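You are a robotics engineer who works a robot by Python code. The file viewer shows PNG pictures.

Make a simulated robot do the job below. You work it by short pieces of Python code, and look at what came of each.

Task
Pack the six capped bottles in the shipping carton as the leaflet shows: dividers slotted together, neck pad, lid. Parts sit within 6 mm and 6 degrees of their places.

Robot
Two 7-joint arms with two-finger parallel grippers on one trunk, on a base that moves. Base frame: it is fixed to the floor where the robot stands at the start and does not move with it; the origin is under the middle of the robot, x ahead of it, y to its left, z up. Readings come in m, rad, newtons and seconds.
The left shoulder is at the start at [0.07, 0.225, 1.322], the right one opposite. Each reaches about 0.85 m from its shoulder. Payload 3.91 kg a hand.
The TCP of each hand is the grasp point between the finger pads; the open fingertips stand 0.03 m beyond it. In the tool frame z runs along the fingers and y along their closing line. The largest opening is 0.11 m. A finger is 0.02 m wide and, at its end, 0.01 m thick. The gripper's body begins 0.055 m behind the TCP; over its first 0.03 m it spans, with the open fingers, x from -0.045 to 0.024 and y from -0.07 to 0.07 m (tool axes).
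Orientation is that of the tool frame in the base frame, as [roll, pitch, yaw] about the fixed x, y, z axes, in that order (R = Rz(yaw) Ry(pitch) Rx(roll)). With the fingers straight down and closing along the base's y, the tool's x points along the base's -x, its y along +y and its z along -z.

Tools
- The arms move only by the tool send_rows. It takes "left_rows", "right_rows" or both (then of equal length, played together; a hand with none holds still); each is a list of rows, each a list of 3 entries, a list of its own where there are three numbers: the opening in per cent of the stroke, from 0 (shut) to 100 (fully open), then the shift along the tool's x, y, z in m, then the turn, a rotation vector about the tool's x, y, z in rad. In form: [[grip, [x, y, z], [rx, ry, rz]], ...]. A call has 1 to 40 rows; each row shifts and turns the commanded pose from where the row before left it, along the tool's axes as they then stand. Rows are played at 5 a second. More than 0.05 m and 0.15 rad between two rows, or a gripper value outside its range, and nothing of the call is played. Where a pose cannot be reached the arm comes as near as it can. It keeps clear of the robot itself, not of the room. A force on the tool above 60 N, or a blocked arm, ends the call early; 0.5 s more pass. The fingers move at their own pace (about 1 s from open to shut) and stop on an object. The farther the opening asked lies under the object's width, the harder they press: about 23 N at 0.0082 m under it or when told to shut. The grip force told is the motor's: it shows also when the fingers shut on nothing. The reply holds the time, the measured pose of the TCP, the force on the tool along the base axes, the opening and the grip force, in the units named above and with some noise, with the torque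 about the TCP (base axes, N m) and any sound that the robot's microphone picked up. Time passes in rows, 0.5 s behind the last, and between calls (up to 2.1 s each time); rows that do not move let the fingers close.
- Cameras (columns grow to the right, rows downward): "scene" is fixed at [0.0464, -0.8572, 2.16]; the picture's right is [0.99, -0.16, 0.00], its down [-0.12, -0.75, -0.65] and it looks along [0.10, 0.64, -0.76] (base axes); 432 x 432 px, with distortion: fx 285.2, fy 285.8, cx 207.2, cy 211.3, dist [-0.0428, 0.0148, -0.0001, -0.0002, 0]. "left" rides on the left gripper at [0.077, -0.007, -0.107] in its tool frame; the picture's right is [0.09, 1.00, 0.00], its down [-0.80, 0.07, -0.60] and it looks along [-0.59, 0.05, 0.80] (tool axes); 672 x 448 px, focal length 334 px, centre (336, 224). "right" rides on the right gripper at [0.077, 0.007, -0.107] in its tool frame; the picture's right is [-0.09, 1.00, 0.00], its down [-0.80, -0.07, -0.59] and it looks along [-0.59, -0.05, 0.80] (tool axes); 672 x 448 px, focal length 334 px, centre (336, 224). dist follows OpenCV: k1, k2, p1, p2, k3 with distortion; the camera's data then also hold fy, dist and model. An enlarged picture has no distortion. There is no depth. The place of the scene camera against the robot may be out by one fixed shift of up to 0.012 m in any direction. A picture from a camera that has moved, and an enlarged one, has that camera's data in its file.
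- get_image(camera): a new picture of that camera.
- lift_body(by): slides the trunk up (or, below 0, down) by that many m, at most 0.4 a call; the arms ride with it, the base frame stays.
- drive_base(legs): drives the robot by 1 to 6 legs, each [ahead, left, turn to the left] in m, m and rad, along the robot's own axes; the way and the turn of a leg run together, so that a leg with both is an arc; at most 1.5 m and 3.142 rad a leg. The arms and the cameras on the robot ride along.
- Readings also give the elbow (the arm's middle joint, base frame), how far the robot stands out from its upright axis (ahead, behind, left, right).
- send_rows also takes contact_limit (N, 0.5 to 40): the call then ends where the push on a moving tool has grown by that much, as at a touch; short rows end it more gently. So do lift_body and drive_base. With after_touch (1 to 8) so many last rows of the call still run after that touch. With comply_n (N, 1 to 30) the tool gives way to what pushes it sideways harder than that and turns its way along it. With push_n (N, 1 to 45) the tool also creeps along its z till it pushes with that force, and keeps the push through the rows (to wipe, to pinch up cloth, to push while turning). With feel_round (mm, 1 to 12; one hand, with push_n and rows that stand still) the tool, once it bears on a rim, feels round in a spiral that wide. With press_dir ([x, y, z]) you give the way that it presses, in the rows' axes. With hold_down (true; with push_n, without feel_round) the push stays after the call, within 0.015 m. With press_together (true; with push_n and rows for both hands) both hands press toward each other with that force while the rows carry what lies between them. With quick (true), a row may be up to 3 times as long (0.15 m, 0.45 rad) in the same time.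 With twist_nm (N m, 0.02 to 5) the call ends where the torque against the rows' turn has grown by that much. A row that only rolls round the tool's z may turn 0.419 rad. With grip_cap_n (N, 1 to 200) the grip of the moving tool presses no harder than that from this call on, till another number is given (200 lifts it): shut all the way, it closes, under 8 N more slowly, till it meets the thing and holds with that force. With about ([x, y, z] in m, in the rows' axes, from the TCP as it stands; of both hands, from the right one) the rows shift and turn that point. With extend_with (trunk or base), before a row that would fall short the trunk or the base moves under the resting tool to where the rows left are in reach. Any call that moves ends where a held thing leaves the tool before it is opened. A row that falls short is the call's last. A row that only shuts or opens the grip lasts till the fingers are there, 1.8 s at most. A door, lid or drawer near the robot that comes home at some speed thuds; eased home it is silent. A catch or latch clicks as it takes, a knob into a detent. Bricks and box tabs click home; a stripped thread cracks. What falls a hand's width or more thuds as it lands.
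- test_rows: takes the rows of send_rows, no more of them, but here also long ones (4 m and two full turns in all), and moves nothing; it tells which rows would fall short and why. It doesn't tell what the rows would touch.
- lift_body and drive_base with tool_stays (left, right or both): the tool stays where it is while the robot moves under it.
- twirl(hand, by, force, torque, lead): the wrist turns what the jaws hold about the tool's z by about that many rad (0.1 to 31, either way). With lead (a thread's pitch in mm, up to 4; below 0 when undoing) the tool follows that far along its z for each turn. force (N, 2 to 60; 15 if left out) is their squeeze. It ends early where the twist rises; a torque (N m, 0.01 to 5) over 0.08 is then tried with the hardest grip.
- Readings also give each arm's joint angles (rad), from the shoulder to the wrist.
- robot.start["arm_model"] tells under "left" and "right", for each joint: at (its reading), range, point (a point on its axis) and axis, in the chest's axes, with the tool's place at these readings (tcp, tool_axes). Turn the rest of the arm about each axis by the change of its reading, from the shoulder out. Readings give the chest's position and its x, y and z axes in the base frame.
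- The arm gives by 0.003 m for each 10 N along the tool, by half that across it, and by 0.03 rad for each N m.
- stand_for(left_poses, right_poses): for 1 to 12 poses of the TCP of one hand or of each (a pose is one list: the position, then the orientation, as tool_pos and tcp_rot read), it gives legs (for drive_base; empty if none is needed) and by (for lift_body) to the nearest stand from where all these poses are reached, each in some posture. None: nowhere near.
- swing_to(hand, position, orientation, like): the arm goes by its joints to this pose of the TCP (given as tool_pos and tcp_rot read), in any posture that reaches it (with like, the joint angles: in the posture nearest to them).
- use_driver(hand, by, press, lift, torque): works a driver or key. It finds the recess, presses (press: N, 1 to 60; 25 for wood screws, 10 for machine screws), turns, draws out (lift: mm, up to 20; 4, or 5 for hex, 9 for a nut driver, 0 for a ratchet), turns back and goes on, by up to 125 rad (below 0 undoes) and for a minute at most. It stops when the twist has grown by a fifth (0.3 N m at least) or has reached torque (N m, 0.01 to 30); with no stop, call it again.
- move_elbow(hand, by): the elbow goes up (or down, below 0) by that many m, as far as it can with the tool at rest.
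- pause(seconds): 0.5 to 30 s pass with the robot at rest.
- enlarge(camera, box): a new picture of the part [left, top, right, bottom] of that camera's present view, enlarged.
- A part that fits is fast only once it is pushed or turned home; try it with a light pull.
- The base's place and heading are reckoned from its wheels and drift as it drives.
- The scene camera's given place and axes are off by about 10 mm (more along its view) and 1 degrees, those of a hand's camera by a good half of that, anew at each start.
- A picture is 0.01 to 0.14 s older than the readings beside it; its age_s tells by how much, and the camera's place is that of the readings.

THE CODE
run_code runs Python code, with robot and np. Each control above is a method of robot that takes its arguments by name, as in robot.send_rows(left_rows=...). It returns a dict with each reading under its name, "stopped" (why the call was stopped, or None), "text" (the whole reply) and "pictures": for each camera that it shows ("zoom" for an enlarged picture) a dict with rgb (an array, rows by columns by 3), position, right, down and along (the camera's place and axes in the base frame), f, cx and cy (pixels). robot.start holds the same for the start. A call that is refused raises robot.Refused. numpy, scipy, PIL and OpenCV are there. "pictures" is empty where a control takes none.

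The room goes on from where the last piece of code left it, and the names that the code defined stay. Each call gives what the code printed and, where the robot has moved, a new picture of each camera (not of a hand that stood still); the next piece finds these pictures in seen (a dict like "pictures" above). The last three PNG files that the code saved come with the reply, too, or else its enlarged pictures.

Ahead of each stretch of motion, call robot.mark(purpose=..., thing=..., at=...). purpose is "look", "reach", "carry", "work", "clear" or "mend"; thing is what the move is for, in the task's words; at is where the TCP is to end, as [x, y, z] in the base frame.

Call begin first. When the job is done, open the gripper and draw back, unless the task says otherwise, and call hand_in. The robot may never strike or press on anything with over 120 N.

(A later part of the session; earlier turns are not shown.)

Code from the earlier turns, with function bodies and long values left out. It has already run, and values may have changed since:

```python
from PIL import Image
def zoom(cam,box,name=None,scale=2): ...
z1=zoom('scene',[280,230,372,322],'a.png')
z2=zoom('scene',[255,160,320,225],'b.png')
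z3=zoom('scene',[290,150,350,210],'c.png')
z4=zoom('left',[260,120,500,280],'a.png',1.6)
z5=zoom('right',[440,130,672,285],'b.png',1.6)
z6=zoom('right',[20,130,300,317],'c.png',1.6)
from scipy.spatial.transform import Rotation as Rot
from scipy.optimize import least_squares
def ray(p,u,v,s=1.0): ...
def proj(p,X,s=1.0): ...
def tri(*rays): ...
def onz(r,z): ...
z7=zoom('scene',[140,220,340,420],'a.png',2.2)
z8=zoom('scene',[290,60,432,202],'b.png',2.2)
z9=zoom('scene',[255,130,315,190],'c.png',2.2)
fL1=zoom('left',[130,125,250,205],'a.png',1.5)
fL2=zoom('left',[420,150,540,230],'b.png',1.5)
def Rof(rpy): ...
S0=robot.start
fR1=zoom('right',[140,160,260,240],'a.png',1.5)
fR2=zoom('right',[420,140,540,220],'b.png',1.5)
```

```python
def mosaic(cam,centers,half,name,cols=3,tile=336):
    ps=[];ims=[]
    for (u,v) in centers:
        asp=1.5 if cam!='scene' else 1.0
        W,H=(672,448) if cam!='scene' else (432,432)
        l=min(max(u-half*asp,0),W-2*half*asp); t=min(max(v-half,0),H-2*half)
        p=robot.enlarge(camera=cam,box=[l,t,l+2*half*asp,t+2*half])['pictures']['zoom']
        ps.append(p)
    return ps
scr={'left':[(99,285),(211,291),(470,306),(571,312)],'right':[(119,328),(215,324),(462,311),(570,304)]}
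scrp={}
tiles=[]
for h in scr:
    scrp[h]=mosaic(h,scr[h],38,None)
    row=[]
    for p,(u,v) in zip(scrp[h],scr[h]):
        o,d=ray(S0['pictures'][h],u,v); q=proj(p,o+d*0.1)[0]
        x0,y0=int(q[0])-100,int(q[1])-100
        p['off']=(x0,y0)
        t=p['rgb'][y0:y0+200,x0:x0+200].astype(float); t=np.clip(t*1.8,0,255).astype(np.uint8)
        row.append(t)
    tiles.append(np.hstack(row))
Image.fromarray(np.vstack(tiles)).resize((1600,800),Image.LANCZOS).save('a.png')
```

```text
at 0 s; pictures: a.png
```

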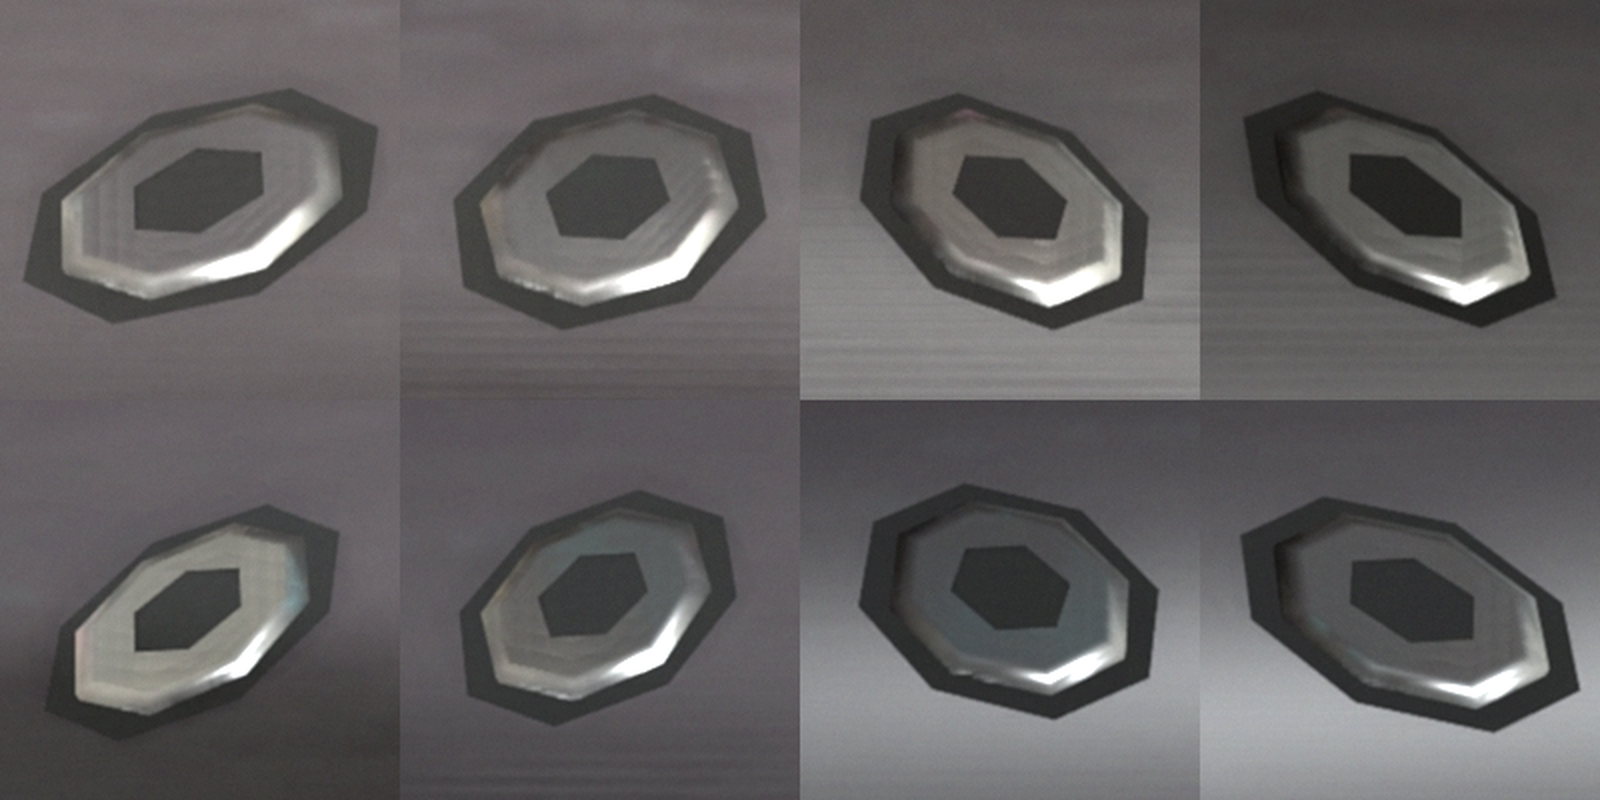

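```python
wL=zoom('left',[90,95,300,235],'a.png',1.5)
wR=zoom('right',[300,130,510,270],'b.png',1.5)
wS=zoom('scene',[250,190,322,262],'c.png',2.2)
```

```text
at 0 s; pictures: a.png, b.png, c.png
```

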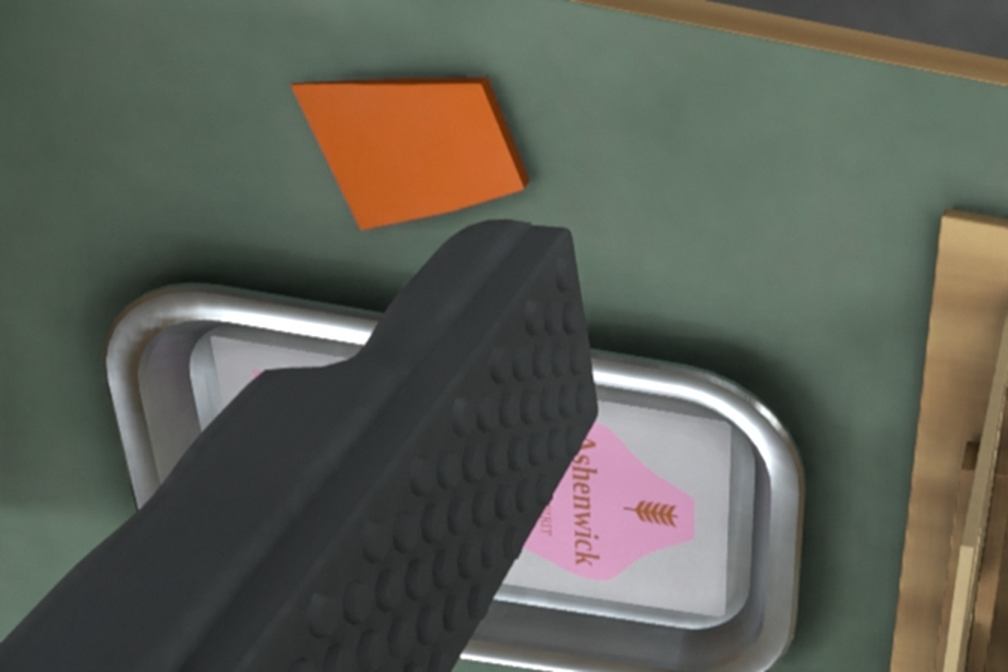

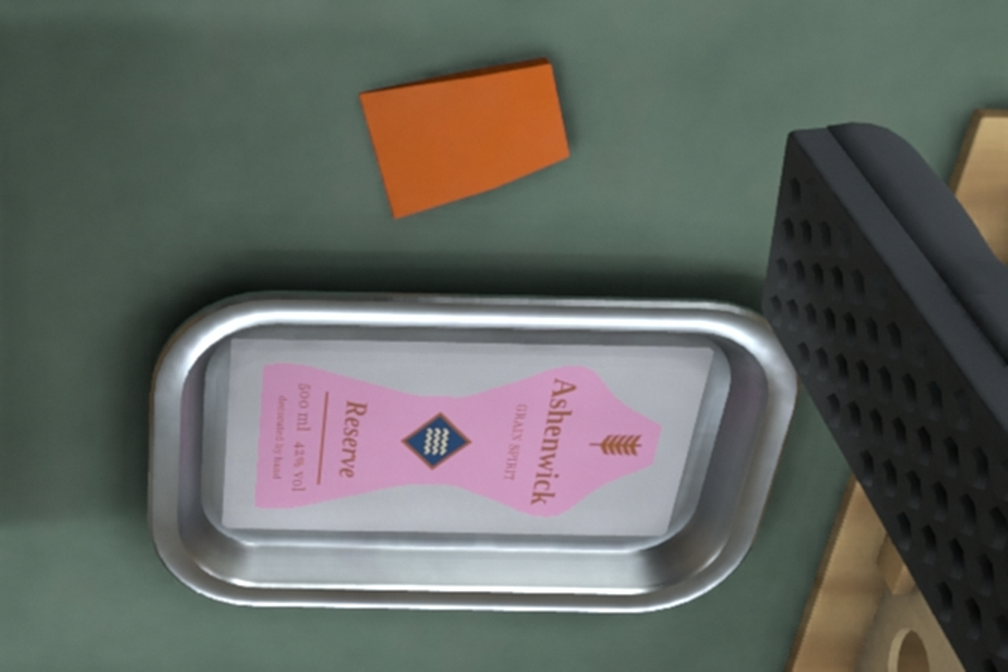

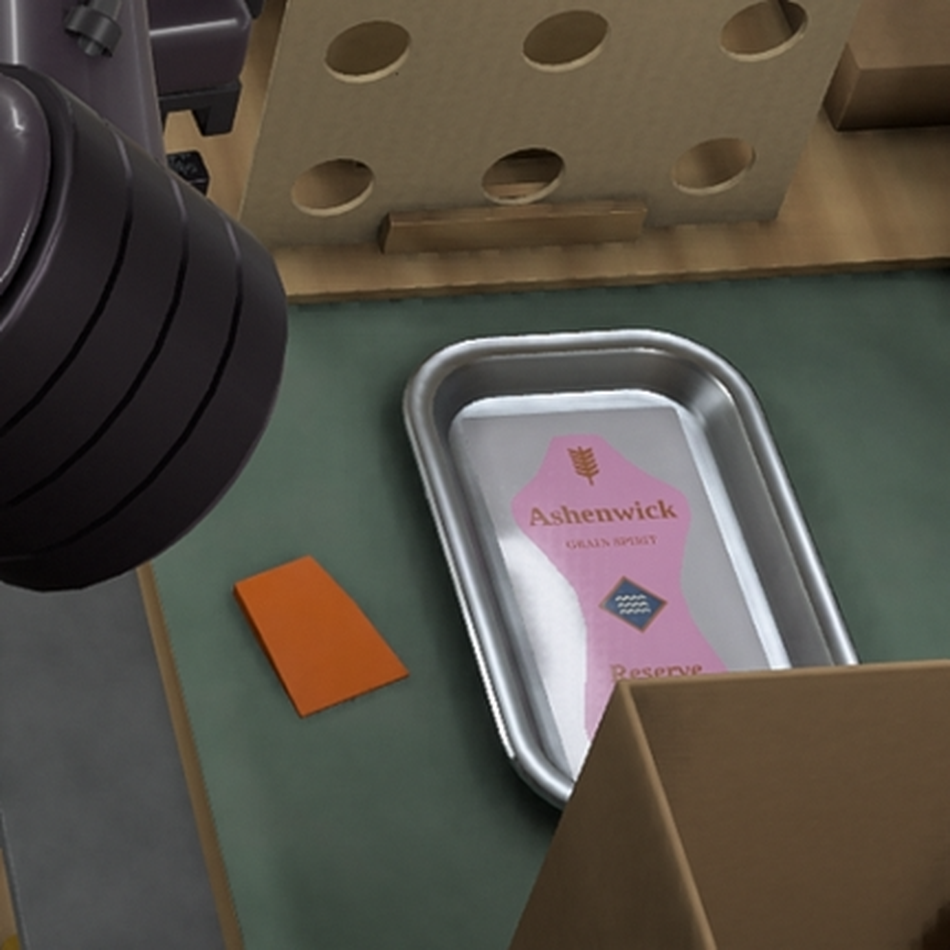

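```python
def camR(p): 
    M=np.stack([p['right'],p['down'],p['along']],1); U,_,Vt=np.linalg.svd(M); return U@Vt
def mkmount(sg,az=np.radians(5.05),pit=np.radians(36.55),pos=(0.0772,0.0070,-0.1068)):
    rt=np.array([sg*np.sin(az),np.cos(az),0]); rad=np.array([np.cos(az),-sg*np.sin(az),0])
    al=-rad*np.sin(pit)+np.array([0,0,np.cos(pit)]); dn=np.cross(al,rt)
    return np.stack([rt,dn,al],1),np.array([pos[0],-sg*pos[1],pos[2]])
MNT={'left':mkmount(1),'right':mkmount(-1)}
print(MNT)
def nxy(p,u,v,s=1.0):
    o,d=ray(p,u,v,s); M=np.stack([p['right'],p['down'],p['along']],1); c=np.linalg.solve(M,d); return c[:2]/c[2]
OBS=[]  # cam, stand, Rc, pc, xy, name, sigma(rad)
def ob(cam,stand,p,name,u,v,s=1.0,sig=1.5):
    OBS.append(dict(cam=cam,st=stand,R=camR(p),p=np.array(p['position'],float),xy=nxy(p,u,v,s),n=name,sig=np.hypot(sig/(p['f']*s),0.0004)))
TOBS=[]
def tob(cam,p,name,u,v,s=1.0,sig=2.0): TOBS.append(dict(cam=cam,xy=nxy(p,u,v,s),n=name,sig=np.hypot(sig/(p['f']*s),0.0005)))
tob('left',fL1,'f-+',663,148,1.5);tob('left',fL1,'f--',712,474,1.5);tob('left',fL2,'f++',337,108,1.5);tob('left',fL2,'f+-',231,409,1.5)
tob('right',fR1,'f-+',663,141,1.5);tob('right',fR1,'f--',760,432,1.5);tob('right',fR2,'f++',372,145,1.5);tob('right',fR2,'f+-',325,457,1.5)
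sc={'left':[(199,190.5),(608-400,197),(1010-800,196.5),(1406-1200,195.5)],'right':[(188,609.5-400),(592-400,594.5-400),(1010-800,587.5-400),(1412-1200,600-400)]}
for h in sc:
    for i,(u,v) in enumerate(sc[h]):
        p=scrp[h][i]; tob(h,p,'s%d'%i,(u+.5)/2-.5+p['off'][0],(v+.5)/2-.5+p['off'][1],1,1)
for n,a,b,c in [('or1',(292,85),(360,95),(302,716)),('or2',(361,230),(395,218),(410,676)),('or3',(524,188),(568,155),(311,556)),('or4',(481,84),(550,65),(235,584)),
                ('tr1',(730,422),(713,348),(463,417)),('tr2',(725,615),(667,536),(676,408)),('tr3',(211,334),(231,339),None),('dia',None,(436,440),(632,604)),('wheat',(624,509),(590,443),(591,486))]:
    if a: ob('left',0,wL,n,*a,1.5)
    if b: ob('right',0,wR,n,*b,1.5)
    if c: ob('scene',0,wS,n,*c,2.2)
def o3(n,*a):
    for cam,p,u,v,s in a: ob(cam,0,p,n,u,v,s,2.0)
o3('cT_nl',('scene',z1,158,113,2),('right',z6,908,494,1.6))
o3('cT_nr',('scene',z1,331,636,2),('right',z6,38,480,1.6))
o3('cB_nl',('scene',z1,53,374,2),('right',z6,1015,128,1.6),('left',S0['pictures']['left'],101,223,2))
o3('cB_nr',('scene',z1,187,852,2),('right',z6,444,116,1.6))
o3('padTn',('scene',z2,229,383,2),('left',z4,141,399,1.6),('right',z5,606,424,1.6))
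o3('padBn',('left',z4,186,157,1.6),('right',z5,361,169,1.6))
o3('c1Tn',('scene',z2,293,320,2),('left',z4,294,500,1.6),('right',z5,685,504,1.6))
o3('c2Tn',('scene',z2,266,236,2),('left',z4,454,525,1.6),('right',z5,853,508,1.6))
o3('c2Bn',('left',z4,433,297,1.6),('right',z5,595,274,1.6))
o3('LBn',('left',z4,589,230,1.6),('right',z5,786,177,1.6))
o3('board_nr',('left',z4,120,91,1.6),('right',z5,300,112,1.6))
CAMS=['left','right','scene']
from scipy.sparse import lil_matrix
def solveBA(extra=None,verbose=True):
    global CAL,STAND,PTS,TP
    names=sorted(set(o['n'] for o in OBS)); cnt={n:sum(o['n']==n for o in OBS) for n in names}
    names=[n for n in names if cnt[n]>1]; idx={n:i for i,n in enumerate(names)}
    obs=[o for o in OBS if o['n'] in idx]
    ns=max(o['st'] for o in obs)
    X0=[]
    for n in names:
        rs=[]
        for o in obs:
            if o['n']==n:
                d=o['R']@np.r_[o['xy'],1]; rs.append((o['p'],d/np.linalg.norm(d)))
        X0.append(tri(*rs)[0])
    x0=np.r_[np.zeros(18),[0.01,0.03,0.026,0.02,0.04,-0.06],np.zeros(3*ns),np.array(X0).ravel()]
    oc=np.array([CAMS.index(o['cam']) for o in obs]); os_=np.array([o['st'] if o['cam']!='scene' else 0 for o in obs]); oi=np.array([idx[o['n']] for o in obs])
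    oR=np.array([o['R'] for o in obs]); op=np.array([o['p'] for o in obs]); oxy=np.array([o['xy'] for o in obs]); osg=np.array([o['sig'] for o in obs])
    def res(x,split=False):
        c=x[:18].reshape(3,6); a,z0,sx,y1,y2,sz=x[18:24]; st=np.vstack([np.zeros(3),x[24:24+3*ns].reshape(-1,3)]); X=x[24+3*ns:].reshape(-1,3)
        dR=Rot.from_rotvec(c[:,:3]).as_matrix()
        P=X[oi].copy(); s=st[os_]
        # world -> reported frame of that stand
        dx=P[:,0]-s[:,0]; dy=P[:,1]-s[:,1]; cs,sn=np.cos(s[:,2]),np.sin(s[:,2])
        P[:,0]=cs*dx+sn*dy; P[:,1]=-sn*dx+cs*dy
        q=np.einsum('nji,nj->ni',oR,P-op)-c[oc,3:]; q=np.einsum('nji,nj->ni',dR[oc],q)
        r1=((q[:,:2]/q[:,2:]-oxy)/osg[:,None])
        T={'f-+':[a,-0.055,z0],'f--':[-a,-0.055,z0],'f++':[a,0.055,z0],'f+-':[-a,0.055,z0],'s0':[sx,-y2,sz],'s1':[sx,-y1,sz],'s2':[sx,y1,sz],'s3':[sx,y2,sz]}
        r2=[]
        for o in TOBS:
            k=CAMS.index(o['cam']); Rm,pm=MNT[o['cam']]
            Pt=np.array(T[o['n']]) if isinstance(o['n'],str) else np.array([o['n'][0]*a,o['n'][1],z0])
            q=dR[k].T@(Rm.T@(Pt-pm)-c[k,3:]); r2.append((q[:2]/q[2]-o['xy'])/o['sig'])
        r2=np.array(r2)
        pr=np.r_[c[:2,:3].ravel()/0.01,c[:2,3:].ravel()/0.005,c[2,:3]/0.015,c[2,3:]/0.015,(a-0.01)/0.0005,(z0-0.03)/0.001,(sx-0.025)/0.004,(st[1:]/[0.02,0.02,0.03]).ravel()]
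        ex=extra({n:X[i] for n,i in idx.items()}) if extra else []
        if split: return r1,r2,pr,ex
        return np.r_[r1.ravel(),r2.ravel(),pr,ex]
    sol=least_squares(res,x0,loss='soft_l1',f_scale=2.0,x_scale=0.01)
    x=sol.x; c=x[:18].reshape(3,6)
    CAL={k:(Rot.from_rotvec(c[i,:3]).as_matrix(),c[i,3:]) for i,k in enumerate(CAMS)}
    STAND=np.vstack([np.zeros(3),x[24:24+3*ns].reshape(-1,3)]); X=x[24+3*ns:].reshape(-1,3); PTS={n:X[i] for n,i in idx.items()}; TP=x[18:24]
    r1,r2,pr,ex=res(x,True)
    if verbose:
        C=np.linalg.pinv(sol.jac.T@sol.jac); sd=np.sqrt(np.diag(C))
        print('cal\n',c,'\nsd\n',sd[:18].reshape(3,6),'\ntool',TP,'\nstands',STAND,'rms',np.sqrt((r1**2).mean()),np.sqrt((r2**2).mean()))
        for o,r in zip(obs,r1):
            if np.abs(r).max()>3 and not o['n'].startswith('_'): print('  big',o['cam'],o['st'],o['n'],r)
        if len(ex): print('extra',np.array(ex))
    return sol
def extra(P):
    r=[]
    for a,b in [('cT_nl','cT_nr'),('cB_nl','cB_nr'),('padBn','LBn'),('c2Bn','LBn'),('c1Tn','c2Tn'),('tr1','tr3'),('tr1','tr2'),('or1','or2')]: r.append((P[a][2]-P[b][2])/0.0007)
    for a,b in [('cT_nl','cB_nl'),('cT_nr','cB_nr')]: r+=list((P[a]-P[b])[:2]/0.001)
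    return r
solveBA(extra)
for n in PTS: print(n,PTS[n])
```

```text
{'left': (array([[ 0.088 , -0.8002, -0.5932],
       [ 0.9961,  0.0707,  0.0524],
       [ 0.    , -0.5955,  0.8033]]), array([ 0.0772, -0.007 , -0.1068])), 'right': (array([[-0.088 , -0.8002, -0.5932],
       [ 0.9961, -0.0707, -0.0524],
       [ 0.    , -0.5955,  0.8033]]), array([ 0.0772,  0.007 , -0.1068]))}
cal
 [[-0.0134 -0.0018  0.0007  0.0009  0.0024  0.0042]
 [ 0.0048 -0.0017 -0.0014 -0.0022 -0.0007  0.0011]
 [ 0.0065  0.0036  0.0169 -0.0133 -0.0055  0.0255]] 
sd
 [[0.0036 0.0012 0.0006 0.0002 0.0008 0.0008]
 [0.0036 0.001  0.0006 0.0002 0.0008 0.0008]
 [0.0036 0.0032 0.0031 0.0048 0.0061 0.0052]] 
tool [ 0.0095  0.0298  0.0236  0.0247  0.045  -0.063 ] 
stands [[0. 0. 0.]] rms 0.38472831765322346 0.3887997043720459
extra [-0.1071  0.1397  0.0861 -0.0763  0.1316 -0.0217  0.1302  0.1027  0.142   0.0369 -0.0576 -0.3461]
LBn [0.6014 0.3816 0.8595]
board_nr [0.5597 0.1924 0.8561]
c1Tn [0.6329 0.2684 1.008 ]
c2Bn [0.6388 0.3225 0.8594]
c2Tn [0.6392 0.3229 1.0079]
cB_nl [ 0.5456 -0.1932  0.8517]
cB_nr [ 0.517  -0.4556  0.8516]
cT_nl [ 0.5457 -0.1932  1.1042]
cT_nr [ 0.5169 -0.4559  1.1043]
dia [ 0.6887 -0.0026  0.8548]
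or1 [ 0.5333 -0.0308  0.8522]
or2 [ 0.5848 -0.0188  0.8522]
or3 [0.5616 0.0445 0.8571]
or4 [0.5254 0.036  0.8576]
padBn [0.5837 0.2186 0.8596]
padTn [0.584  0.2189 1.0257]
tr1 [0.654 0.108 0.853]
tr2 [0.7501 0.098  0.8529]
tr3 [ 0.6325 -0.0844  0.853 ]
wheat [0.697  0.0618 0.8536]
at 0 s; pictures: none, as the robot has not moved
```

```python
CUR=0
def fix(cam,p,st=None):
    st=CUR if st is None else st
    q=dict(p); dR,dt=CAL[cam]; R=camR(p); pos=np.array(p['position'])+R@dt; R=R@dR
    if cam!='scene' and st is not False:
        s=STAND[st]; Rz=Rof([0,0,s[2]]); R=Rz@R; pos=Rz@pos+np.r_[s[:2],0]
    q.update(position=pos,right=R[:,0],down=R[:,1],along=R[:,2]); return q
def sz(p,u,v,s,z): return onz(ray(fix('scene',p),u,v,s),z)
C=[sz(z1,*uv,2,1.1042) for uv in [(158,113),(331,636),(747,605),(519,90)]]
print('carton',np.array(C),[np.linalg.norm(C[i]-C[i-1]) for i in range(4)],np.mean(C,0))
for n,a,b,z in [('pad',(229,383),(819,353),1.0257),('c1',(293,320),(669,300),1.008),('c2',(266,236),(634,217),1.008),('Lslots',(322,153),(513,141),1.008),('L',(513,141),(693,132),1.008)]:
    A,B=sz(z2,*a,2,z),sz(z2,*b,2,z); print(n,A,B,np.linalg.norm(A-B),np.degrees(np.arctan2(*(B-A)[1::-1])))
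H=[sz(z2,*uv,2,1.0) for uv in [(305,447)]]
for z in (1.09,1.1):
    print(z,np.array([sz(z9,*uv,2.2,z) for uv in [(246,312),(504,301),(760,288),(192,160),(439,149),(686,138)]]))
print('cap w',np.linalg.norm(sz(z9,463,301,2.2,1.1)-sz(z9,545,301,2.2,1.1)),'body',np.linalg.norm(sz(z9,368,424,2.2,1.035)-sz(z9,576,424,2.2,1.035)))
b=sz(z3,340,712,2,0.859);print('lid bottom corner',b)
for z in (0.89,0.9,0.91,0.92): print(z,sz(z3,360,646,2,z),sz(z3,570,209,2,z),sz(z3,212,226,2,z))
print('bench far left corner',sz(z3,513,147,2,0.851),'board',sz(z3,497,175,2,0.859))
sp=S0['pictures']['scene']
print('bench near right',sz(z7,742,795,2.2,0.851),sz(z7,580,100,2.2,0.851))
fl=fix('left',S0['pictures']['left']); print('bench near left',onz(ray(fl,1093,322,2),0.851))
print('leaflet foot',sz(z1,760,274,2,0.851),sz(z3,556,576,2,0.851))
for z in (1.3,1.4,1.5,1.6): print(z,'shelf',sz(z8,199,138,2.2,z),sz(z8,800,940,2.2,z),sz(z8,640,318,2.2,z))
for z in (0.9,1.0,1.1): print(z,'ledge',sz(z3,556,576,2,z),sz(z1,757,265,2,z))
```

```text
carton [[ 0.546  -0.1933  1.1042]
 [ 0.5167 -0.4561  1.1042]
 [ 0.6935 -0.4745  1.1042]
 [ 0.7231 -0.2122  1.1042]] [np.float64(0.17802481843955356), np.float64(0.26441477231271204), np.float64(0.17771345117958662), np.float64(0.2639709262785495)] [ 0.6198 -0.334   1.1042]
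pad [0.5839 0.2196 1.0257] [0.836  0.1909 1.0257] 0.253706831823079 -6.497812391742372
c1 [0.6326 0.2686 1.008 ] [0.7984 0.2504 1.008 ] 0.16677915830261902 -6.263112658843395
c2 [0.6389 0.3225 1.008 ] [0.8045 0.3041 1.008 ] 0.1666643972757487 -6.319999337270005
Lslots [0.6822 0.3711 1.008 ] [0.7706 0.3629 1.008 ] 0.08869828147015262 -5.314935674791031
L [0.7706 0.3629 1.008 ] [0.8536 0.3536 1.008 ] 0.0835136126355217 -6.3876231822952025
1.09 [[0.6511 0.483  1.09  ]
 [0.7508 0.4711 1.09  ]
 [0.8506 0.4605 1.09  ]
 [0.6616 0.5819 1.09  ]
 [0.7608 0.5706 1.09  ]
 [0.8604 0.5592 1.09  ]]
1.1 [[0.6453 0.4705 1.1   ]
 [0.7441 0.4587 1.1   ]
 [0.8429 0.4483 1.1   ]
 [0.6557 0.5685 1.1   ]
 [0.7539 0.5572 1.1   ]
 [0.8526 0.546  1.1   ]]
cap w 0.031216358822962746 body 0.08172688019774918
lid bottom corner [0.8878 0.2377 0.859 ]
0.89 [0.8921 0.2471 0.89  ] [1.1138 0.5034 0.89  ] [0.9405 0.5233 0.89  ]
0.9 [0.8853 0.2385 0.9   ] [1.1052 0.4927 0.9   ] [0.9332 0.5125 0.9   ]
0.91 [0.8785 0.2299 0.91  ] [1.0966 0.482  0.91  ] [0.926  0.5016 0.91  ]
0.92 [0.8717 0.2213 0.92  ] [1.088  0.4714 0.92  ] [0.9188 0.4908 0.92  ]
bench far left corner [1.1411 0.5953 0.851 ] board [1.1168 0.5675 0.859 ]
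bench near right [ 0.4081 -0.7011  0.851 ] [ 0.4881 -0.0009  0.851 ]
bench near left [0.5605 0.6571 0.851 ]
leaflet foot [ 0.965  -0.2049  0.851 ] [1.0244 0.3061 0.851 ]
1.3 shelf [1.1042 0.9084 1.3   ] [ 0.9857 -0.2131  1.3   ] [1.3328 0.4948 1.3   ]
1.4 shelf [0.9777 0.702  1.4   ] [ 0.8733 -0.2867  1.4   ] [1.1793 0.3374 1.4   ]
1.5 shelf [0.8512 0.4955 1.5   ] [ 0.7608 -0.3603  1.5   ] [1.0257 0.1799 1.5   ]
1.6 shelf [0.7248 0.2891 1.6   ] [ 0.6484 -0.4339  1.6   ] [0.8722 0.0224 1.6   ]
0.9 ledge [0.987  0.2628 0.9   ] [ 0.9312 -0.2231  0.9   ]
1.0 ledge [0.9106 0.1746 1.    ] [ 0.8593 -0.2723  1.    ]
1.1 ledge [0.8342 0.0864 1.1   ] [ 0.7874 -0.3214  1.1   ]
at 0 s; pictures: none, as the robot has not moved
```

```python
TH=np.radians(-6.3); RB=Rof([0,0,TH])
def W(u,v,z): return RB@np.array([u,v,z])
def B(X): return np.asarray(X)@RB
for z in (0.9,0.95,1.0,1.05,1.1):
    zz=zoom('scene',[325,155,425,255]) if z==0.9 else zz
    print(z,'ledge back',B(sz(zz,331,427,1,z)),'front r',B(sz(z1,757,265,2,z)),'front l',B(sz(z3,556,576,2,z)))
print('carton',B(np.array(C)))
AM=S0['arm_model']
def rod(a,t):
    K=np.array([[0,-a[2],a[1]],[a[2],0,-a[0]],[-a[1],a[0],0]]); return np.eye(3)+np.sin(t)*K+(1-np.cos(t))*K@K
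AMN={h:dict(at=np.array(AM[h]['at']),pt=np.array(AM[h]['point']),ax=np.array(AM[h]['axis'])/np.linalg.norm(AM[h]['axis'],axis=1)[:,None],tcp=np.array(AM[h]['tcp']),R=np.array(AM[h]['tool_axes']).T,rng=np.array(AM[h]['range'])) for h in AM}
def fk(h,q,full=False):
    m=AMN[h]; R=np.eye(3); t=np.zeros(3); P=[];A=[]
    for i in range(7):
        P.append(R@m['pt'][i]+t); A.append(R@m['ax'][i])
        Ri=rod(m['ax'][i],q[i]-m['at'][i]); t=R@(m['pt'][i]-Ri@m['pt'][i])+t; R=R@Ri
    p=R@m['tcp']+t; Rt=R@m['R']
    return (p,Rt,np.array(P),np.array(A)) if full else (p,Rt)
def ik(h,p,R,q0,it=60,center=0.0):
    m=AMN[h]; q=np.array(q0,float); lo,hi=m['rng'].T; mid=(lo+hi)/2; hw=(hi-lo)/2
    for k in range(it):
        pc,Rc,P,A=fk(h,q,True)
        e=np.r_[p-pc,0.3*Rot.from_matrix(R@Rc.T).as_rotvec()]
        if np.linalg.norm(e)<2e-4 and (center==0 or k>8): break
        J=np.vstack([np.cross(A,pc-P).T,0.3*A.T])
        x=(q-mid)/hw; w=np.ones(7)
        Jp=J.T@np.linalg.inv(J@J.T+1e-4*np.eye(6)); dq=Jp@e
        act=((q<=lo+1e-6)&(dq<0))|((q>=hi-1e-6)&(dq>0))
        if act.any():
            J=J*(~act); Jp=J.T@np.linalg.inv(J@J.T+1e-4*np.eye(6)); dq=Jp@e
        if center and k<8: dq+=(np.eye(7)-Jp@J)@(-center*x**5/hw)
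        n=np.abs(dq).max()
        q=np.clip(q+dq*min(1,0.4/max(n,1e-9)),lo,hi)
    pc,Rc=fk(h,q); return q,np.linalg.norm(np.r_[p-pc,0.3*Rot.from_matrix(R@Rc.T).as_rotvec()])
for h in AM:
    m=AMN[h]; P=m['pt']; print(h,np.linalg.norm(P[3]-P[1]),np.linalg.norm(P[5]-P[3]),np.linalg.norm(m['tcp']-P[5]))
    q=np.zeros(7); print(fk(h,q,True))
```

```text
0.9 ledge back [ 1.1694 -0.1188  0.9   ] front r [ 0.9501 -0.1196  0.9   ] front l [0.9522 0.3696 0.9   ]
0.95 ledge back [ 1.1275 -0.1472  0.95  ] front r [ 0.917 -0.148  0.95 ] front l [0.919  0.3215 0.95  ]
1.0 ledge back [ 1.0857 -0.1756  1.    ] front r [ 0.884  -0.1763  1.    ] front l [0.8859 0.2735 1.    ]
1.05 ledge back [ 1.0438 -0.204   1.05  ] front r [ 0.851  -0.2047  1.05  ] front l [0.8528 0.2255 1.05  ]
1.1 ledge back [ 1.002  -0.2324  1.1   ] front r [ 0.8179 -0.2331  1.1   ] front l [0.8197 0.1775 1.1   ]
carton [[ 0.5639 -0.1322  1.1042]
 [ 0.5636 -0.3967  1.1042]
 [ 0.7413 -0.3956  1.1042]
 [ 0.742  -0.1316  1.1042]]
left 0.3006563154167895 0.31296431106437683 0.19000265787614656
(array([ 0.0686,  0.2248, -0.8496]), array([[-1.    ,  0.    ,  0.0032],
       [ 0.    ,  1.    ,  0.0005],
       [-0.0032,  0.0005, -1.    ]]), array([[ 0.0659,  0.1542,  0.0005],
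       [ 0.0659,  0.2242,  0.0005],
       [ 0.0662,  0.2243, -0.0895],
       [ 0.0868,  0.2244, -0.2994],
       [ 0.0676,  0.2246, -0.5845],
       [ 0.0679,  0.2247, -0.6596],
       [ 0.0681,  0.2247, -0.7146]]), array([[ 0.    , -1.    , -0.0006],
       [ 1.    ,  0.    ,  0.0032],
       [-0.0032, -0.0006,  1.    ],
       [ 0.    , -1.    , -0.0006],
       [ 1.    , -0.    ,  0.0032],
       [-0.    , -1.    , -0.0006],
       [-0.0032, -0.0005,  1.    ]]))
right 0.30066527900640605 0.3033069237587563 0.19000265787614656
(array([ 0.0686, -0.2253, -0.8498]), array([[-1.    , -0.    ,  0.003 ],
       [-0.    ,  1.    ,  0.0006],
       [-0.003 ,  0.0006, -1.    ]]), array([[ 0.0659, -0.1558,  0.0003],
       [ 0.0659, -0.2258,  0.0002],
       [ 0.0662, -0.2259, -0.0898],
       [ 0.0869, -0.2258, -0.2997],
       [ 0.0679, -0.2255, -0.5848],
       [ 0.0681, -0.2255, -0.6598],
       [ 0.0682, -0.2254, -0.7148]]), array([[ 0.    , -1.    , -0.0006],
       [-1.    ,  0.    , -0.0031],
       [ 0.0031,  0.0005, -1.    ],
       [ 0.    , -1.    , -0.0006],
       [-1.    , -0.    , -0.0031],
       [ 0.    , -1.    , -0.0005],
       [ 0.003 ,  0.0006, -1.    ]]))
at 0 s; pictures: 036_zoom.png
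```

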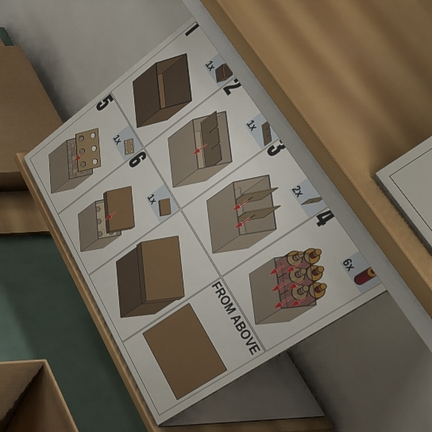

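```python
DN=np.diag([-1.,1,-1])
def Rz(a): return Rof([0,0,np.radians(a)])
def Ry(a): return Rof([0,np.radians(a),0])
def Rx(a): return Rof([np.radians(a),0,0])
def ori(psi,lean=0): return Rz(psi)@Ry(-lean)@DN   # bench frame; lean>0: fingers point outward along psi
def tochest(stand,p,R):
    ub,vb,hd,zc=stand; Rb=Rz(hd); return Rb.T@(np.array(p)-[ub,vb,zc])-[0.0078,0,0],Rb.T@R
rng=np.random.default_rng(0)
def margin(h,q):
    lo,hi=AMN[h]['rng'].T; return np.minimum(q-lo,hi-q).min()
def sols(h,stand,p,R,n=14):
    pc,Rc=tochest(stand,p,R); out=[]
    lo,hi=AMN[h]['rng'].T
    for i in range(n):
        q,e=ik(h,pc,Rc,rng.uniform(lo,hi)*0.9,it=40,center=0.15)
        if e<1e-3: out.append(q)
    return sorted(out,key=lambda q:-margin(h,q))
import time;t0=time.time()
def poses(st):
    sh=np.array(st[:2])+(Rz(st[2])@[0.074,0.225,0])[:2]
    az=lambda u,v: np.degrees(np.arctan2(v-sh[1],u-sh[0]))
    return {'Lpick':([0.682,0.446,1.015],ori(0)),'Lplace':([0.653,-0.263,1.01],ori(-90)),'Lhi':([0.653,-0.263,1.29],ori(-90)),'cplace':([0.675,-0.307,1.01],ori(0)),'chi':([0.675,-0.307,1.29],ori(0)),
     'bfar':([0.79,0.642,1.1],ori(az(.79,.642),30)),'cell':([0.696,-0.35,1.1],ori(az(.696,-.35),30)),'cellhi':([0.696,-0.35,1.37],ori(az(.696,-.35),30))}
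for st in [(0.19,-0.03,-30,1.32),(0.19,0.02,-45,1.32),(0.19,-0.06,-15,1.32)]:
    print(st)
    for n,(p,R) in poses(st).items():
        s=sols('left',st,p,R); print('  ',n,len(s),[(np.round(q,2).tolist(),round(margin('left',q),2)) for q in s[:2]])
print(time.time()-t0)
```

```text
(0.19, -0.03, -30, 1.32)
   Lpick 5 [([2.1, 0.66, 1.86, 1.64, 0.91, 0.37, 2.88], np.float64(0.13)), ([2.86, 0.83, 1.96, 1.72, -0.02, 0.56, 2.34], np.float64(0.11))]
   Lplace 2 [([1.93, 0.08, -2.27, 1.46, -0.94, 0.42, 1.91], np.float64(0.3)), ([1.53, 0.23, -1.66, 1.32, -1.46, -0.01, 1.62], np.float64(0.01))]
   Lhi 3 [([2.4, 0.04, -2.13, 1.27, -1.41, 0.93, 1.58], np.float64(0.05)), ([2.4, 0.05, -2.12, 1.27, -1.42, 0.93, 1.57], np.float64(0.05))]
   cplace 5 [([0.59, -0.22, -0.42, 1.32, 0.18, -1.95, 0.83], np.float64(0.06)), ([0.59, -0.21, -0.45, 1.31, 0.25, -1.95, 0.77], np.float64(0.06))]
   chi 1 [([2.32, -0.2, -2.31, 0.9, -1.47, 1.1, 2.95], np.float64(0.0))]
   bfar 10 [([-0.02, 0.95, 1.44, 1.03, -0.87, -1.37, 0.85], np.float64(0.59)), ([0.08, 0.87, 1.41, 1.11, -0.53, -1.45, 0.49], np.float64(0.56))]
   cell 6 [([1.54, 0.31, -1.5, 1.45, -1.22, -0.36, 2.19], np.float64(0.25)), ([0.55, -0.21, -0.5, 1.58, 0.53, -1.65, -0.4], np.float64(0.19))]
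   cellhi 0 []
(0.19, 0.02, -45, 1.32)
   Lpick 6 [([2.53, 0.86, 1.56, 1.77, 0.69, 0.41, 2.66], np.float64(0.34)), ([-0.77, 2.28, -1.55, 1.76, 0.82, 0.36, 2.73], np.float64(0.27))]
   Lplace 2 [([1.83, 0.41, -2.12, 1.52, -1.14, 0.26, 1.89], np.float64(0.33)), ([1.58, 0.48, -1.75, 1.45, -1.41, 0.03, 1.76], np.float64(0.06))]
   Lhi 0 []
   cplace 2 [([0.55, -0.24, 0.04, 1.39, -0.54, -2.01, 1.38], np.float64(0.0)), ([0.6, -0.01, -0.41, 1.39, 0.54, -2.01, 0.64], np.float64(0.0))]
   chi 1 [([2.46, 0.02, -2.52, 1.19, -1.13, 1.14, -2.95], np.float64(0.04))]
   bfar 10 [([-0.2, 0.77, 1.86, 1.25, -0.5, -1.51, 0.44], np.float64(0.5)), ([-0.11, 0.76, 1.72, 1.27, 0.25, -1.52, -0.21], np.float64(0.49))]
   cell 6 [([1.61, 0.57, -1.59, 1.56, -1.18, -0.32, 2.28], np.float64(0.28)), ([1.35, 0.54, -1.22, 1.52, -1.36, -0.52, 2.15], np.float64(0.1))]
   cellhi 1 [([2.23, 0.38, -1.69, 1.23, -1.46, 0.23, 2.24], np.float64(0.0))]
(0.19, -0.06, -15, 1.32)
   Lpick 8 [([-0.17, 1.93, -0.44, 1.5, -0.98, 0.39, 1.83], np.float64(0.48)), ([-0.48, 2.27, -0.61, 1.59, -0.36, 0.59, 2.21], np.float64(0.29))]
   Lplace 6 [([1.7, -0.12, -1.95, 1.16, -1.25, 0.28, 1.57], np.float64(0.21)), ([1.87, -0.19, -2.2, 1.25, -0.99, 0.48, 1.75], np.float64(0.21))]
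   Lhi 1 [([2.36, -0.26, -2.09, 1.0, -1.47, 1.03, 1.36], np.float64(0.0))]
   cplace 8 [([1.84, -0.39, -2.35, 0.95, -0.92, 0.69, -2.97], np.float64(0.01)), ([1.84, -0.39, -2.35, 0.96, -0.91, 0.69, -2.97], np.float64(0.01))]
   chi 4 [([2.5, -0.4, -2.54, 1.02, -0.4, 1.37, -2.56], np.float64(0.0)), ([2.5, -0.4, -2.54, 1.02, -0.4, 1.37, -2.56], np.float64(0.0))]
   bfar 9 [([0.65, 0.75, 0.8, 0.97, 0.42, -1.38, -0.41], np.float64(0.62)), ([-0.58, 1.89, -0.03, 0.87, -0.78, 0.27, 2.35], np.float64(0.57))]
   cell 8 [([2.11, -0.19, -2.27, 1.4, -0.55, 0.2, 2.68], np.float64(0.21)), ([1.39, -0.02, -1.28, 1.22, -1.29, -0.51, 1.97], np.float64(0.18))]
   cellhi 2 [([2.22, -0.16, -1.6, 0.89, -1.38, 0.36, 2.1], np.float64(0.09)), ([2.16, -0.17, -1.48, 0.84, -1.45, 0.24, 2.05], np.float64(0.01))]
13.628454208374023
at 0 s; pictures: none, as the robot has not moved
```

```python
t0=time.time()
for st in [(0.19,-0.03,-30,1.43),(0.19,0.0,-45,1.43),(0.19,-0.1,-15,1.43),(0.19,-0.08,-30,1.43)]:
    print(st)
    for n,(p,R) in poses(st).items():
        s=sols('left',st,p,R,24)
        Bf=[q for q in s if q[5]<-1.0]; Af=[q for q in s if q[5]>=-1.0]
        print('  %-7s'%n,'B',[(np.round(q,2).tolist(),float(round(margin('left',q),2))) for q in Bf[:1]],'A',[(np.round(q,2).tolist(),float(round(margin('left',q),2))) for q in Af[:1]])
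print(time.time()-t0)
```

```text
(0.19, -0.03, -30, 1.43)
  Lpick   B [([0.15, 0.25, 1.46, 1.51, -0.55, -1.81, -0.41], 0.2)] A [([0.71, 1.85, -1.6, 1.49, -0.71, 0.28, 1.85], 0.71)]
  Lplace  B [([0.36, -0.2, -0.21, 1.32, -0.64, -1.76, -0.15], 0.2)] A [([1.41, 0.15, -1.88, 1.17, -1.2, -0.02, 1.57], 0.26)]
  Lhi     B [] A [([2.11, 0.17, -1.96, 1.41, -1.38, 0.57, 1.71], 0.08)]
  cplace  B [([0.5, -0.22, -0.35, 1.12, -0.11, -1.67, 1.04], 0.18)] A [([1.21, -0.03, -1.42, 0.7, -1.38, -0.35, 2.77], 0.08)]
  chi     B [] A [([2.2, -0.05, -2.24, 1.2, -1.14, 0.83, -2.97], 0.03)]
  bfar    B [([-0.1, 0.81, 1.33, 0.96, -0.58, -1.13, 0.68], 0.87)] A [([1.61, 1.02, 2.04, 0.91, 0.74, 0.01, -2.22], 0.53)]
  cell    B [([0.69, 0.09, -0.61, 1.36, -1.07, -1.14, 1.26], 0.4)] A [([1.68, 0.2, -2.06, 1.43, -0.75, -0.21, 2.36], 0.5)]
  cellhi  B [([0.86, -0.35, -0.27, 1.57, -0.03, -1.96, 0.02], 0.05)] A [([2.2, 0.22, -1.92, 1.45, -1.07, 0.26, 2.46], 0.4)]
(0.19, 0.0, -45, 1.43)
  Lpick   B [([-0.01, 0.22, 1.69, 1.58, -0.06, -1.8, -0.83], 0.21)] A [([0.03, 1.97, -1.72, 1.58, 0.11, 0.39, 2.34], 0.6)]
  Lplace  B [([0.31, -0.19, 0.14, 1.43, -0.97, -1.84, 0.09], 0.16)] A [([1.46, 0.46, -1.93, 1.39, -1.15, -0.03, 1.72], 0.32)]
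  Lhi     B [] A [([2.3, 0.41, -2.23, 1.65, -1.2, 0.64, 1.92], 0.26)]
  cplace  B [([0.44, -0.06, -0.33, 1.27, 0.59, -1.74, 0.53], 0.27)] A [([1.13, 0.33, -1.3, 1.0, -1.44, -0.41, 2.94], 0.03)]
  chi     B [] A [([2.12, 0.32, -2.07, 1.34, -1.4, 0.57, -2.99], 0.01)]
  bfar    B [([-0.2, 0.69, 1.78, 1.05, -0.17, -1.23, 0.19], 0.77)] A [([0.31, 0.91, 1.88, 0.91, 0.84, -0.96, -1.09], 0.62)]
  cell    B [([0.42, 0.1, -0.19, 1.56, -0.96, -1.35, 0.96], 0.5)] A [([1.7, 0.52, -2.09, 1.6, -0.77, -0.29, 2.4], 0.48)]
  cellhi  B [] A [([1.97, 0.56, -1.57, 1.55, -1.42, -0.04, 2.36], 0.05)]
(0.19, -0.1, -15, 1.43)
  Lpick   B [([0.23, 0.37, 1.0, 1.3, -0.05, -1.73, -0.73], 0.27)] A [([1.51, 1.48, -2.1, 1.14, -1.02, 0.23, 1.56], 0.44)]
  Lplace  B [([0.35, -0.19, -0.6, 1.33, 0.26, -1.74, -0.95], 0.21)] A [([1.53, -0.06, -2.1, 1.18, -1.06, 0.16, 1.56], 0.34)]
  Lhi     B [] A [([2.36, -0.07, -2.23, 1.5, -0.9, 0.84, 1.85], 0.33)]
  cplace  B [([0.49, -0.3, -0.51, 1.09, -0.01, -1.66, 0.86], 0.1)] A [([1.36, -0.22, -1.87, 0.75, -1.25, 0.04, 2.84], 0.16)]
  chi     B [] A [([2.37, -0.26, -2.41, 1.29, -0.65, 1.0, -2.74], 0.14)]
  bfar    B [([0.69, 0.84, 0.89, 0.53, 0.21, -1.02, -0.25], 0.49)] A [([0.55, 1.02, 0.55, 0.43, -0.47, -0.91, 0.59], 0.4)]
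  cell    B [([0.43, -0.18, -0.55, 1.45, -0.46, -1.36, 0.46], 0.23)] A [([1.39, 0.12, -1.67, 1.36, -0.96, -0.43, 2.07], 0.51)]
  cellhi  B [([0.95, -0.34, -0.64, 1.5, 0.71, -2.0, -0.46], 0.01)] A [([2.46, -0.03, -2.2, 1.51, -0.62, 0.47, 2.73], 0.27)]
(0.19, -0.08, -30, 1.43)
  Lpick   B [([0.14, 0.41, 1.54, 1.32, -0.7, -1.77, -0.34], 0.23)] A [([0.1, 1.85, -1.31, 1.36, -0.4, 0.48, 1.98], 0.71)]
  Lplace  B [([0.21, -0.1, -0.3, 1.55, -0.11, -1.78, -0.62], 0.22)] A [([1.72, 0.16, -2.37, 1.48, -0.81, 0.21, 1.87], 0.2)]
  Lhi     B [] A [([2.17, 0.34, -1.98, 1.63, -1.35, 0.55, 1.76], 0.12)]
  cplace  B [([0.38, -0.13, -0.42, 1.33, 0.27, -1.73, 0.69], 0.27)] A [([1.66, 0.04, -2.36, 1.23, -0.84, 0.33, -2.9], 0.1)]
  chi     B [] A [([2.43, 0.01, -2.49, 1.53, -0.69, 0.9, -2.67], 0.07)]
  bfar    B [([0.13, 0.91, 1.37, 0.71, -0.05, -1.1, 0.06], 0.67)] A [([0.49, 0.95, 1.44, 0.6, 0.56, -0.96, -0.71], 0.56)]
  cell    B [([0.45, 0.04, -0.36, 1.57, -1.02, -1.33, 1.04], 0.44)] A [([1.61, 0.39, -1.94, 1.6, -0.84, -0.35, 2.33], 0.62)]
  cellhi  B [] A [([1.89, 0.4, -1.43, 1.55, -1.47, -0.08, 2.36], 0.0)]
26.255630254745483
at 0 s; pictures: none, as the robot has not moved
```

```python
import datetime; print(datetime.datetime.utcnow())
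def rows_from(p0,R0,poses,grip=100):
    rows=[];p,R=np.array(p0,float),R0
    for k,(p1,R1) in enumerate(poses):
        g=grip[k] if hasattr(grip,'__len__') else grip
        rows.append([float(g),(R.T@(np.array(p1)-p)).tolist(),Rot.from_matrix(R.T@R1).as_rotvec().tolist()]); p,R=np.array(p1,float),R1
    return rows
def hyp(st,seq,h='left'):
    ch=np.array(S0['chest position'])
    ps=[]
    for p,R in seq:
        pc,Rc=tochest(st,p,R); ps.append((pc+ch,Rc))
    rows=rows_from(S0[h+'_tool_pos'],Rof(S0[h+'_tcp_rot']),ps)
    return robot.test_rows(**{h+'_rows':rows})
st=(0.19,-0.03,-30,1.43)
seq=[([0.682,0.446,1.2],ori(0)),([0.682,0.446,1.015],ori(0)),([0.66,0.42,1.275],ori(0)),([0.653,-0.263,1.275],ori(-90)),([0.653,-0.263,1.01],ori(-90)),([0.653,-0.263,1.17],ori(-90)),
     ([0.704,0.391,1.17],ori(0)),([0.704,0.391,1.015],ori(0)),([0.704,0.36,1.275],ori(0)),([0.675,-0.307,1.275],ori(0)),([0.675,-0.307,1.01],ori(0))]
r=hyp(st,seq); print(r)
```

```text
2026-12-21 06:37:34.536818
Traceback (most recent call last):
  File "code16", line 19, in <module>
    r=hyp(st,seq); print(r)
  File "code16", line 15, in hyp
    return robot.test_rows(**{h+'_rows':rows})
           ~~~~~~~~~~~~~~~^^^^^^^^^^^^^^^^^^^^
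Refused: row 11 goes too far
at 0 s; pictures: scene
```

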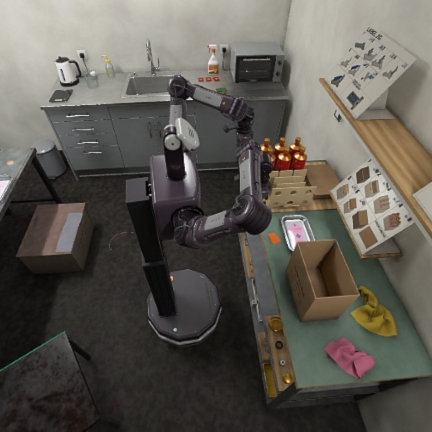

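```python
r=hyp(st,seq[:8]); print(r)
r=hyp(st,[seq[0]]+seq[7:]); print(r)
```

```text
{'stopped': None, 'text': 'left hand would fall short: row 4, 5, 6, 7 (row 4: joint 2, 5 at its end (1 is at the shoulder); short by 0.112 m and 0.262 rad; another posture of the arm reaches the last pose; with extend_with the robot looks for a place from which the rows are in reach)', 'left hand would fall short': 'row 4, 5, 6, 7 (row 4: joint 2, 5 at its end (1 is at the shoulder); short by 0.112 m and 0.262 rad; another posture of the arm reaches the last pose; with extend_with the robot looks for a place from which the rows are in reach)', 'pictures': {}}
{'stopped': None, 'text': 'left hand would fall short: row 4, 5 (row 4: joint 5, 7 at its end (1 is at the shoulder); short by 0.32 m and 0.0 rad; another posture of the arm reaches the last pose; with extend_with the robot looks for a place from which the rows are in reach)', 'left hand would fall short': 'row 4, 5 (row 4: joint 5, 7 at its end (1 is at the shoulder); short by 0.32 m and 0.0 rad; another posture of the arm reaches the last pose; with extend_with the robot looks for a place from which the rows are in reach)', 'pictures': {}}
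at 0 s; pictures: scene
```

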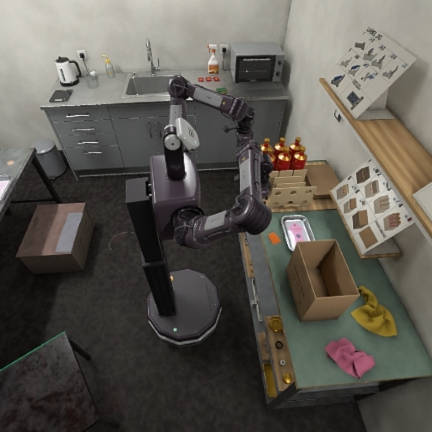

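```python
pl=fix('left',S0['pictures']['left']); pr=fix('right',S0['pictures']['right'])
for a,b in [((861,128),(540,54)),((917,181),(603,74)),((484,52),(352,50))]:
    X,e=tri(ray(pl,*a,2),ray(pr,*b,1)); print(B(X),e)
def best(h,st,p,R,q0):
    pc,Rc=tochest(st,p,R); q,e=ik(h,pc,Rc,q0,it=60,center=0.2)
    for i in range(4): q,e=ik(h,pc,Rc,q,it=60,center=0.2)
    return q,e
qA=np.array([2.0,0.4,-2.0,1.5,-1.1,0.5,0.5])
for zc in (1.43,1.38):
  print(zc)
  for h,vb,p,psi in [('left',0.42,[0.682,0.446,1.015],-180),('left',0.42,[0.66,0.5,1.28],-180),('right',0.42,[0.66,0.337,1.015],180),('right',0.42,[0.62,0.28,1.28],180),
                   ('left',-0.27,[0.653,-0.263,1.28],-90),('left',-0.27,[0.653,-0.263,1.01],-90),('right',-0.27,[0.63,-0.22,1.28],180),('right',-0.27,[0.63,-0.22,1.01],180),
                   ('left',0.57,[0.79,0.642,1.1],-135),('left',0.57,[0.72,0.66,1.37],-135),('right',0.57,[0.79,0.543,1.1],135),('right',0.57,[0.72,0.5,1.37],135),
                   ('left',-0.263,[0.696,-0.263,1.37],-135),('left',-0.263,[0.61,-0.263,1.37],-135),('left',-0.263,[0.61,-0.177,1.37],-135),('left',-0.263,[0.696,-0.263,1.1],-135)]:
    q,e=best(h,(0.17,vb,0,zc),p,ori(psi),qA); print('  ',h,p,psi,np.round(q,2),round(margin(h,q),2),round(e,4))
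```

```text
[0.4889 0.6706 0.102 ] [0.0024 0.0024]
[0.4854 0.674  0.4351] [0.0001 0.0001]
[0.492  0.012  0.1285] [0.0026 0.0026]
1.43
   left [0.682, 0.446, 1.015] -180 [ 1.53  0.11 -2.06  1.25 -1.09  0.11 -0.4 ] 0.38 0.0
   left [0.66, 0.5, 1.28] -180 [ 2.29  0.31 -2.17  1.7  -1.14  0.63 -0.25] 0.33 0.0
   right [0.66, 0.337, 1.015] 180 [ 1.55  0.31 -2.07  1.46 -1.07  0.04 -0.41] 0.4 0.0
   right [0.62, 0.28, 1.28] 180 [ 2.36  0.53 -2.18  1.93 -1.19  0.57 -0.27] 0.28 0.0
   left [0.653, -0.263, 1.28] -90 [ 2.26  0.12 -2.1   1.6  -1.12  0.67  1.44] 0.34 0.0
   left [0.653, -0.263, 1.01] -90 [ 1.49  0.11 -2.01  1.32 -1.12  0.03  1.23] 0.35 0.0
   right [0.63, -0.22, 1.28] 180 [ 2.26 -0.02 -2.05  1.55 -1.09  0.71 -0.  ] 0.38 0.0
   right [0.63, -0.22, 1.01] 180 [ 1.49 -0.05 -2.03  1.26 -1.11  0.06 -0.23] 0.35 0.0
   left [0.79, 0.642, 1.1] -135 [ 1.66  0.   -2.18  0.82 -1.16  0.48  0.1 ] 0.3 0.0
   left [0.72, 0.66, 1.37] -135 [ 2.42  0.11 -2.35  1.33 -1.18  0.97  0.28] 0.21 0.0
   right [0.79, 0.543, 1.1] 135 [ 1.64 -0.16 -2.26  0.68 -1.15  0.58  0.15] 0.24 0.0
   right [0.72, 0.5, 1.37] 135 [ 2.41  0.06 -2.34  1.3  -1.17  0.99  0.32] 0.22 0.0
   left [0.696, -0.263, 1.37] -135 [ 2.42 -0.05 -2.26  1.29 -1.13  1.01  0.48] 0.3 0.0
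   left [0.61, -0.263, 1.37] -135 [ 2.51  0.13 -2.07  1.67 -1.13  0.89  0.72] 0.34 0.0
   left [0.61, -0.177, 1.37] -135 [ 2.56  0.36 -2.15  1.83 -1.19  0.84  0.57] 0.28 0.0
   left [0.696, -0.263, 1.1] -135 [ 1.74  0.04 -2.09  1.28 -1.12  0.31  0.47] 0.34 0.0
1.38
   left [0.682, 0.446, 1.015] -180 [ 1.67  0.13 -2.09  1.36 -1.1   0.21 -0.32] 0.37 0.0
   left [0.66, 0.5, 1.28] -180 [ 2.41  0.28 -2.19  1.66 -1.16  0.77 -0.28] 0.31 0.0
   right [0.66, 0.337, 1.015] 180 [ 1.7   0.33 -2.1   1.56 -1.09  0.13 -0.34] 0.38 0.0
   right [0.62, 0.28, 1.28] 180 [ 2.49  0.5  -2.2   1.89 -1.21  0.71 -0.31] 0.25 0.0
   left [0.653, -0.263, 1.28] -90 [ 2.38  0.1  -2.12  1.56 -1.13  0.81  1.41] 0.33 0.0
   left [0.653, -0.263, 1.01] -90 [ 1.64  0.12 -2.04  1.43 -1.12  0.14  1.32] 0.35 0.0
   right [0.63, -0.22, 1.28] 180 [ 2.38 -0.03 -2.07  1.51 -1.1   0.84 -0.03] 0.37 0.0
   right [0.63, -0.22, 1.01] 180 [ 1.65 -0.04 -2.05  1.38 -1.11  0.17 -0.13] 0.36 0.0
   left [0.79, 0.642, 1.1] -135 [ 1.79  0.01 -2.23  0.9  -1.17  0.57  0.15] 0.3 0.0
   left [0.72, 0.66, 1.37] -135 [ 2.53  0.02 -2.47  1.25 -1.16  1.16  0.23] 0.1 0.0
   right [0.79, 0.543, 1.1] 135 [ 1.77 -0.13 -2.28  0.78 -1.16  0.66  0.19] 0.27 0.0
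   right [0.72, 0.5, 1.37] 135 [ 2.52 -0.03 -2.46  1.22 -1.14  1.18  0.27] 0.11 0.0
   left [0.696, -0.263, 1.37] -135 [ 2.53 -0.13 -2.37  1.21 -1.09  1.2   0.44] 0.2 0.0
   left [0.61, -0.263, 1.37] -135 [ 2.63  0.08 -2.12  1.59 -1.14  1.05  0.65] 0.32 0.0
   left [0.61, -0.177, 1.37] -135 [ 2.69  0.3  -2.2   1.74 -1.21  1.    0.49] 0.25 0.0
   left [0.696, -0.263, 1.1] -135 [ 1.88  0.05 -2.11  1.34 -1.12  0.42  0.52] 0.34 0.0
at 0 s; pictures: none, as the robot has not moved
```

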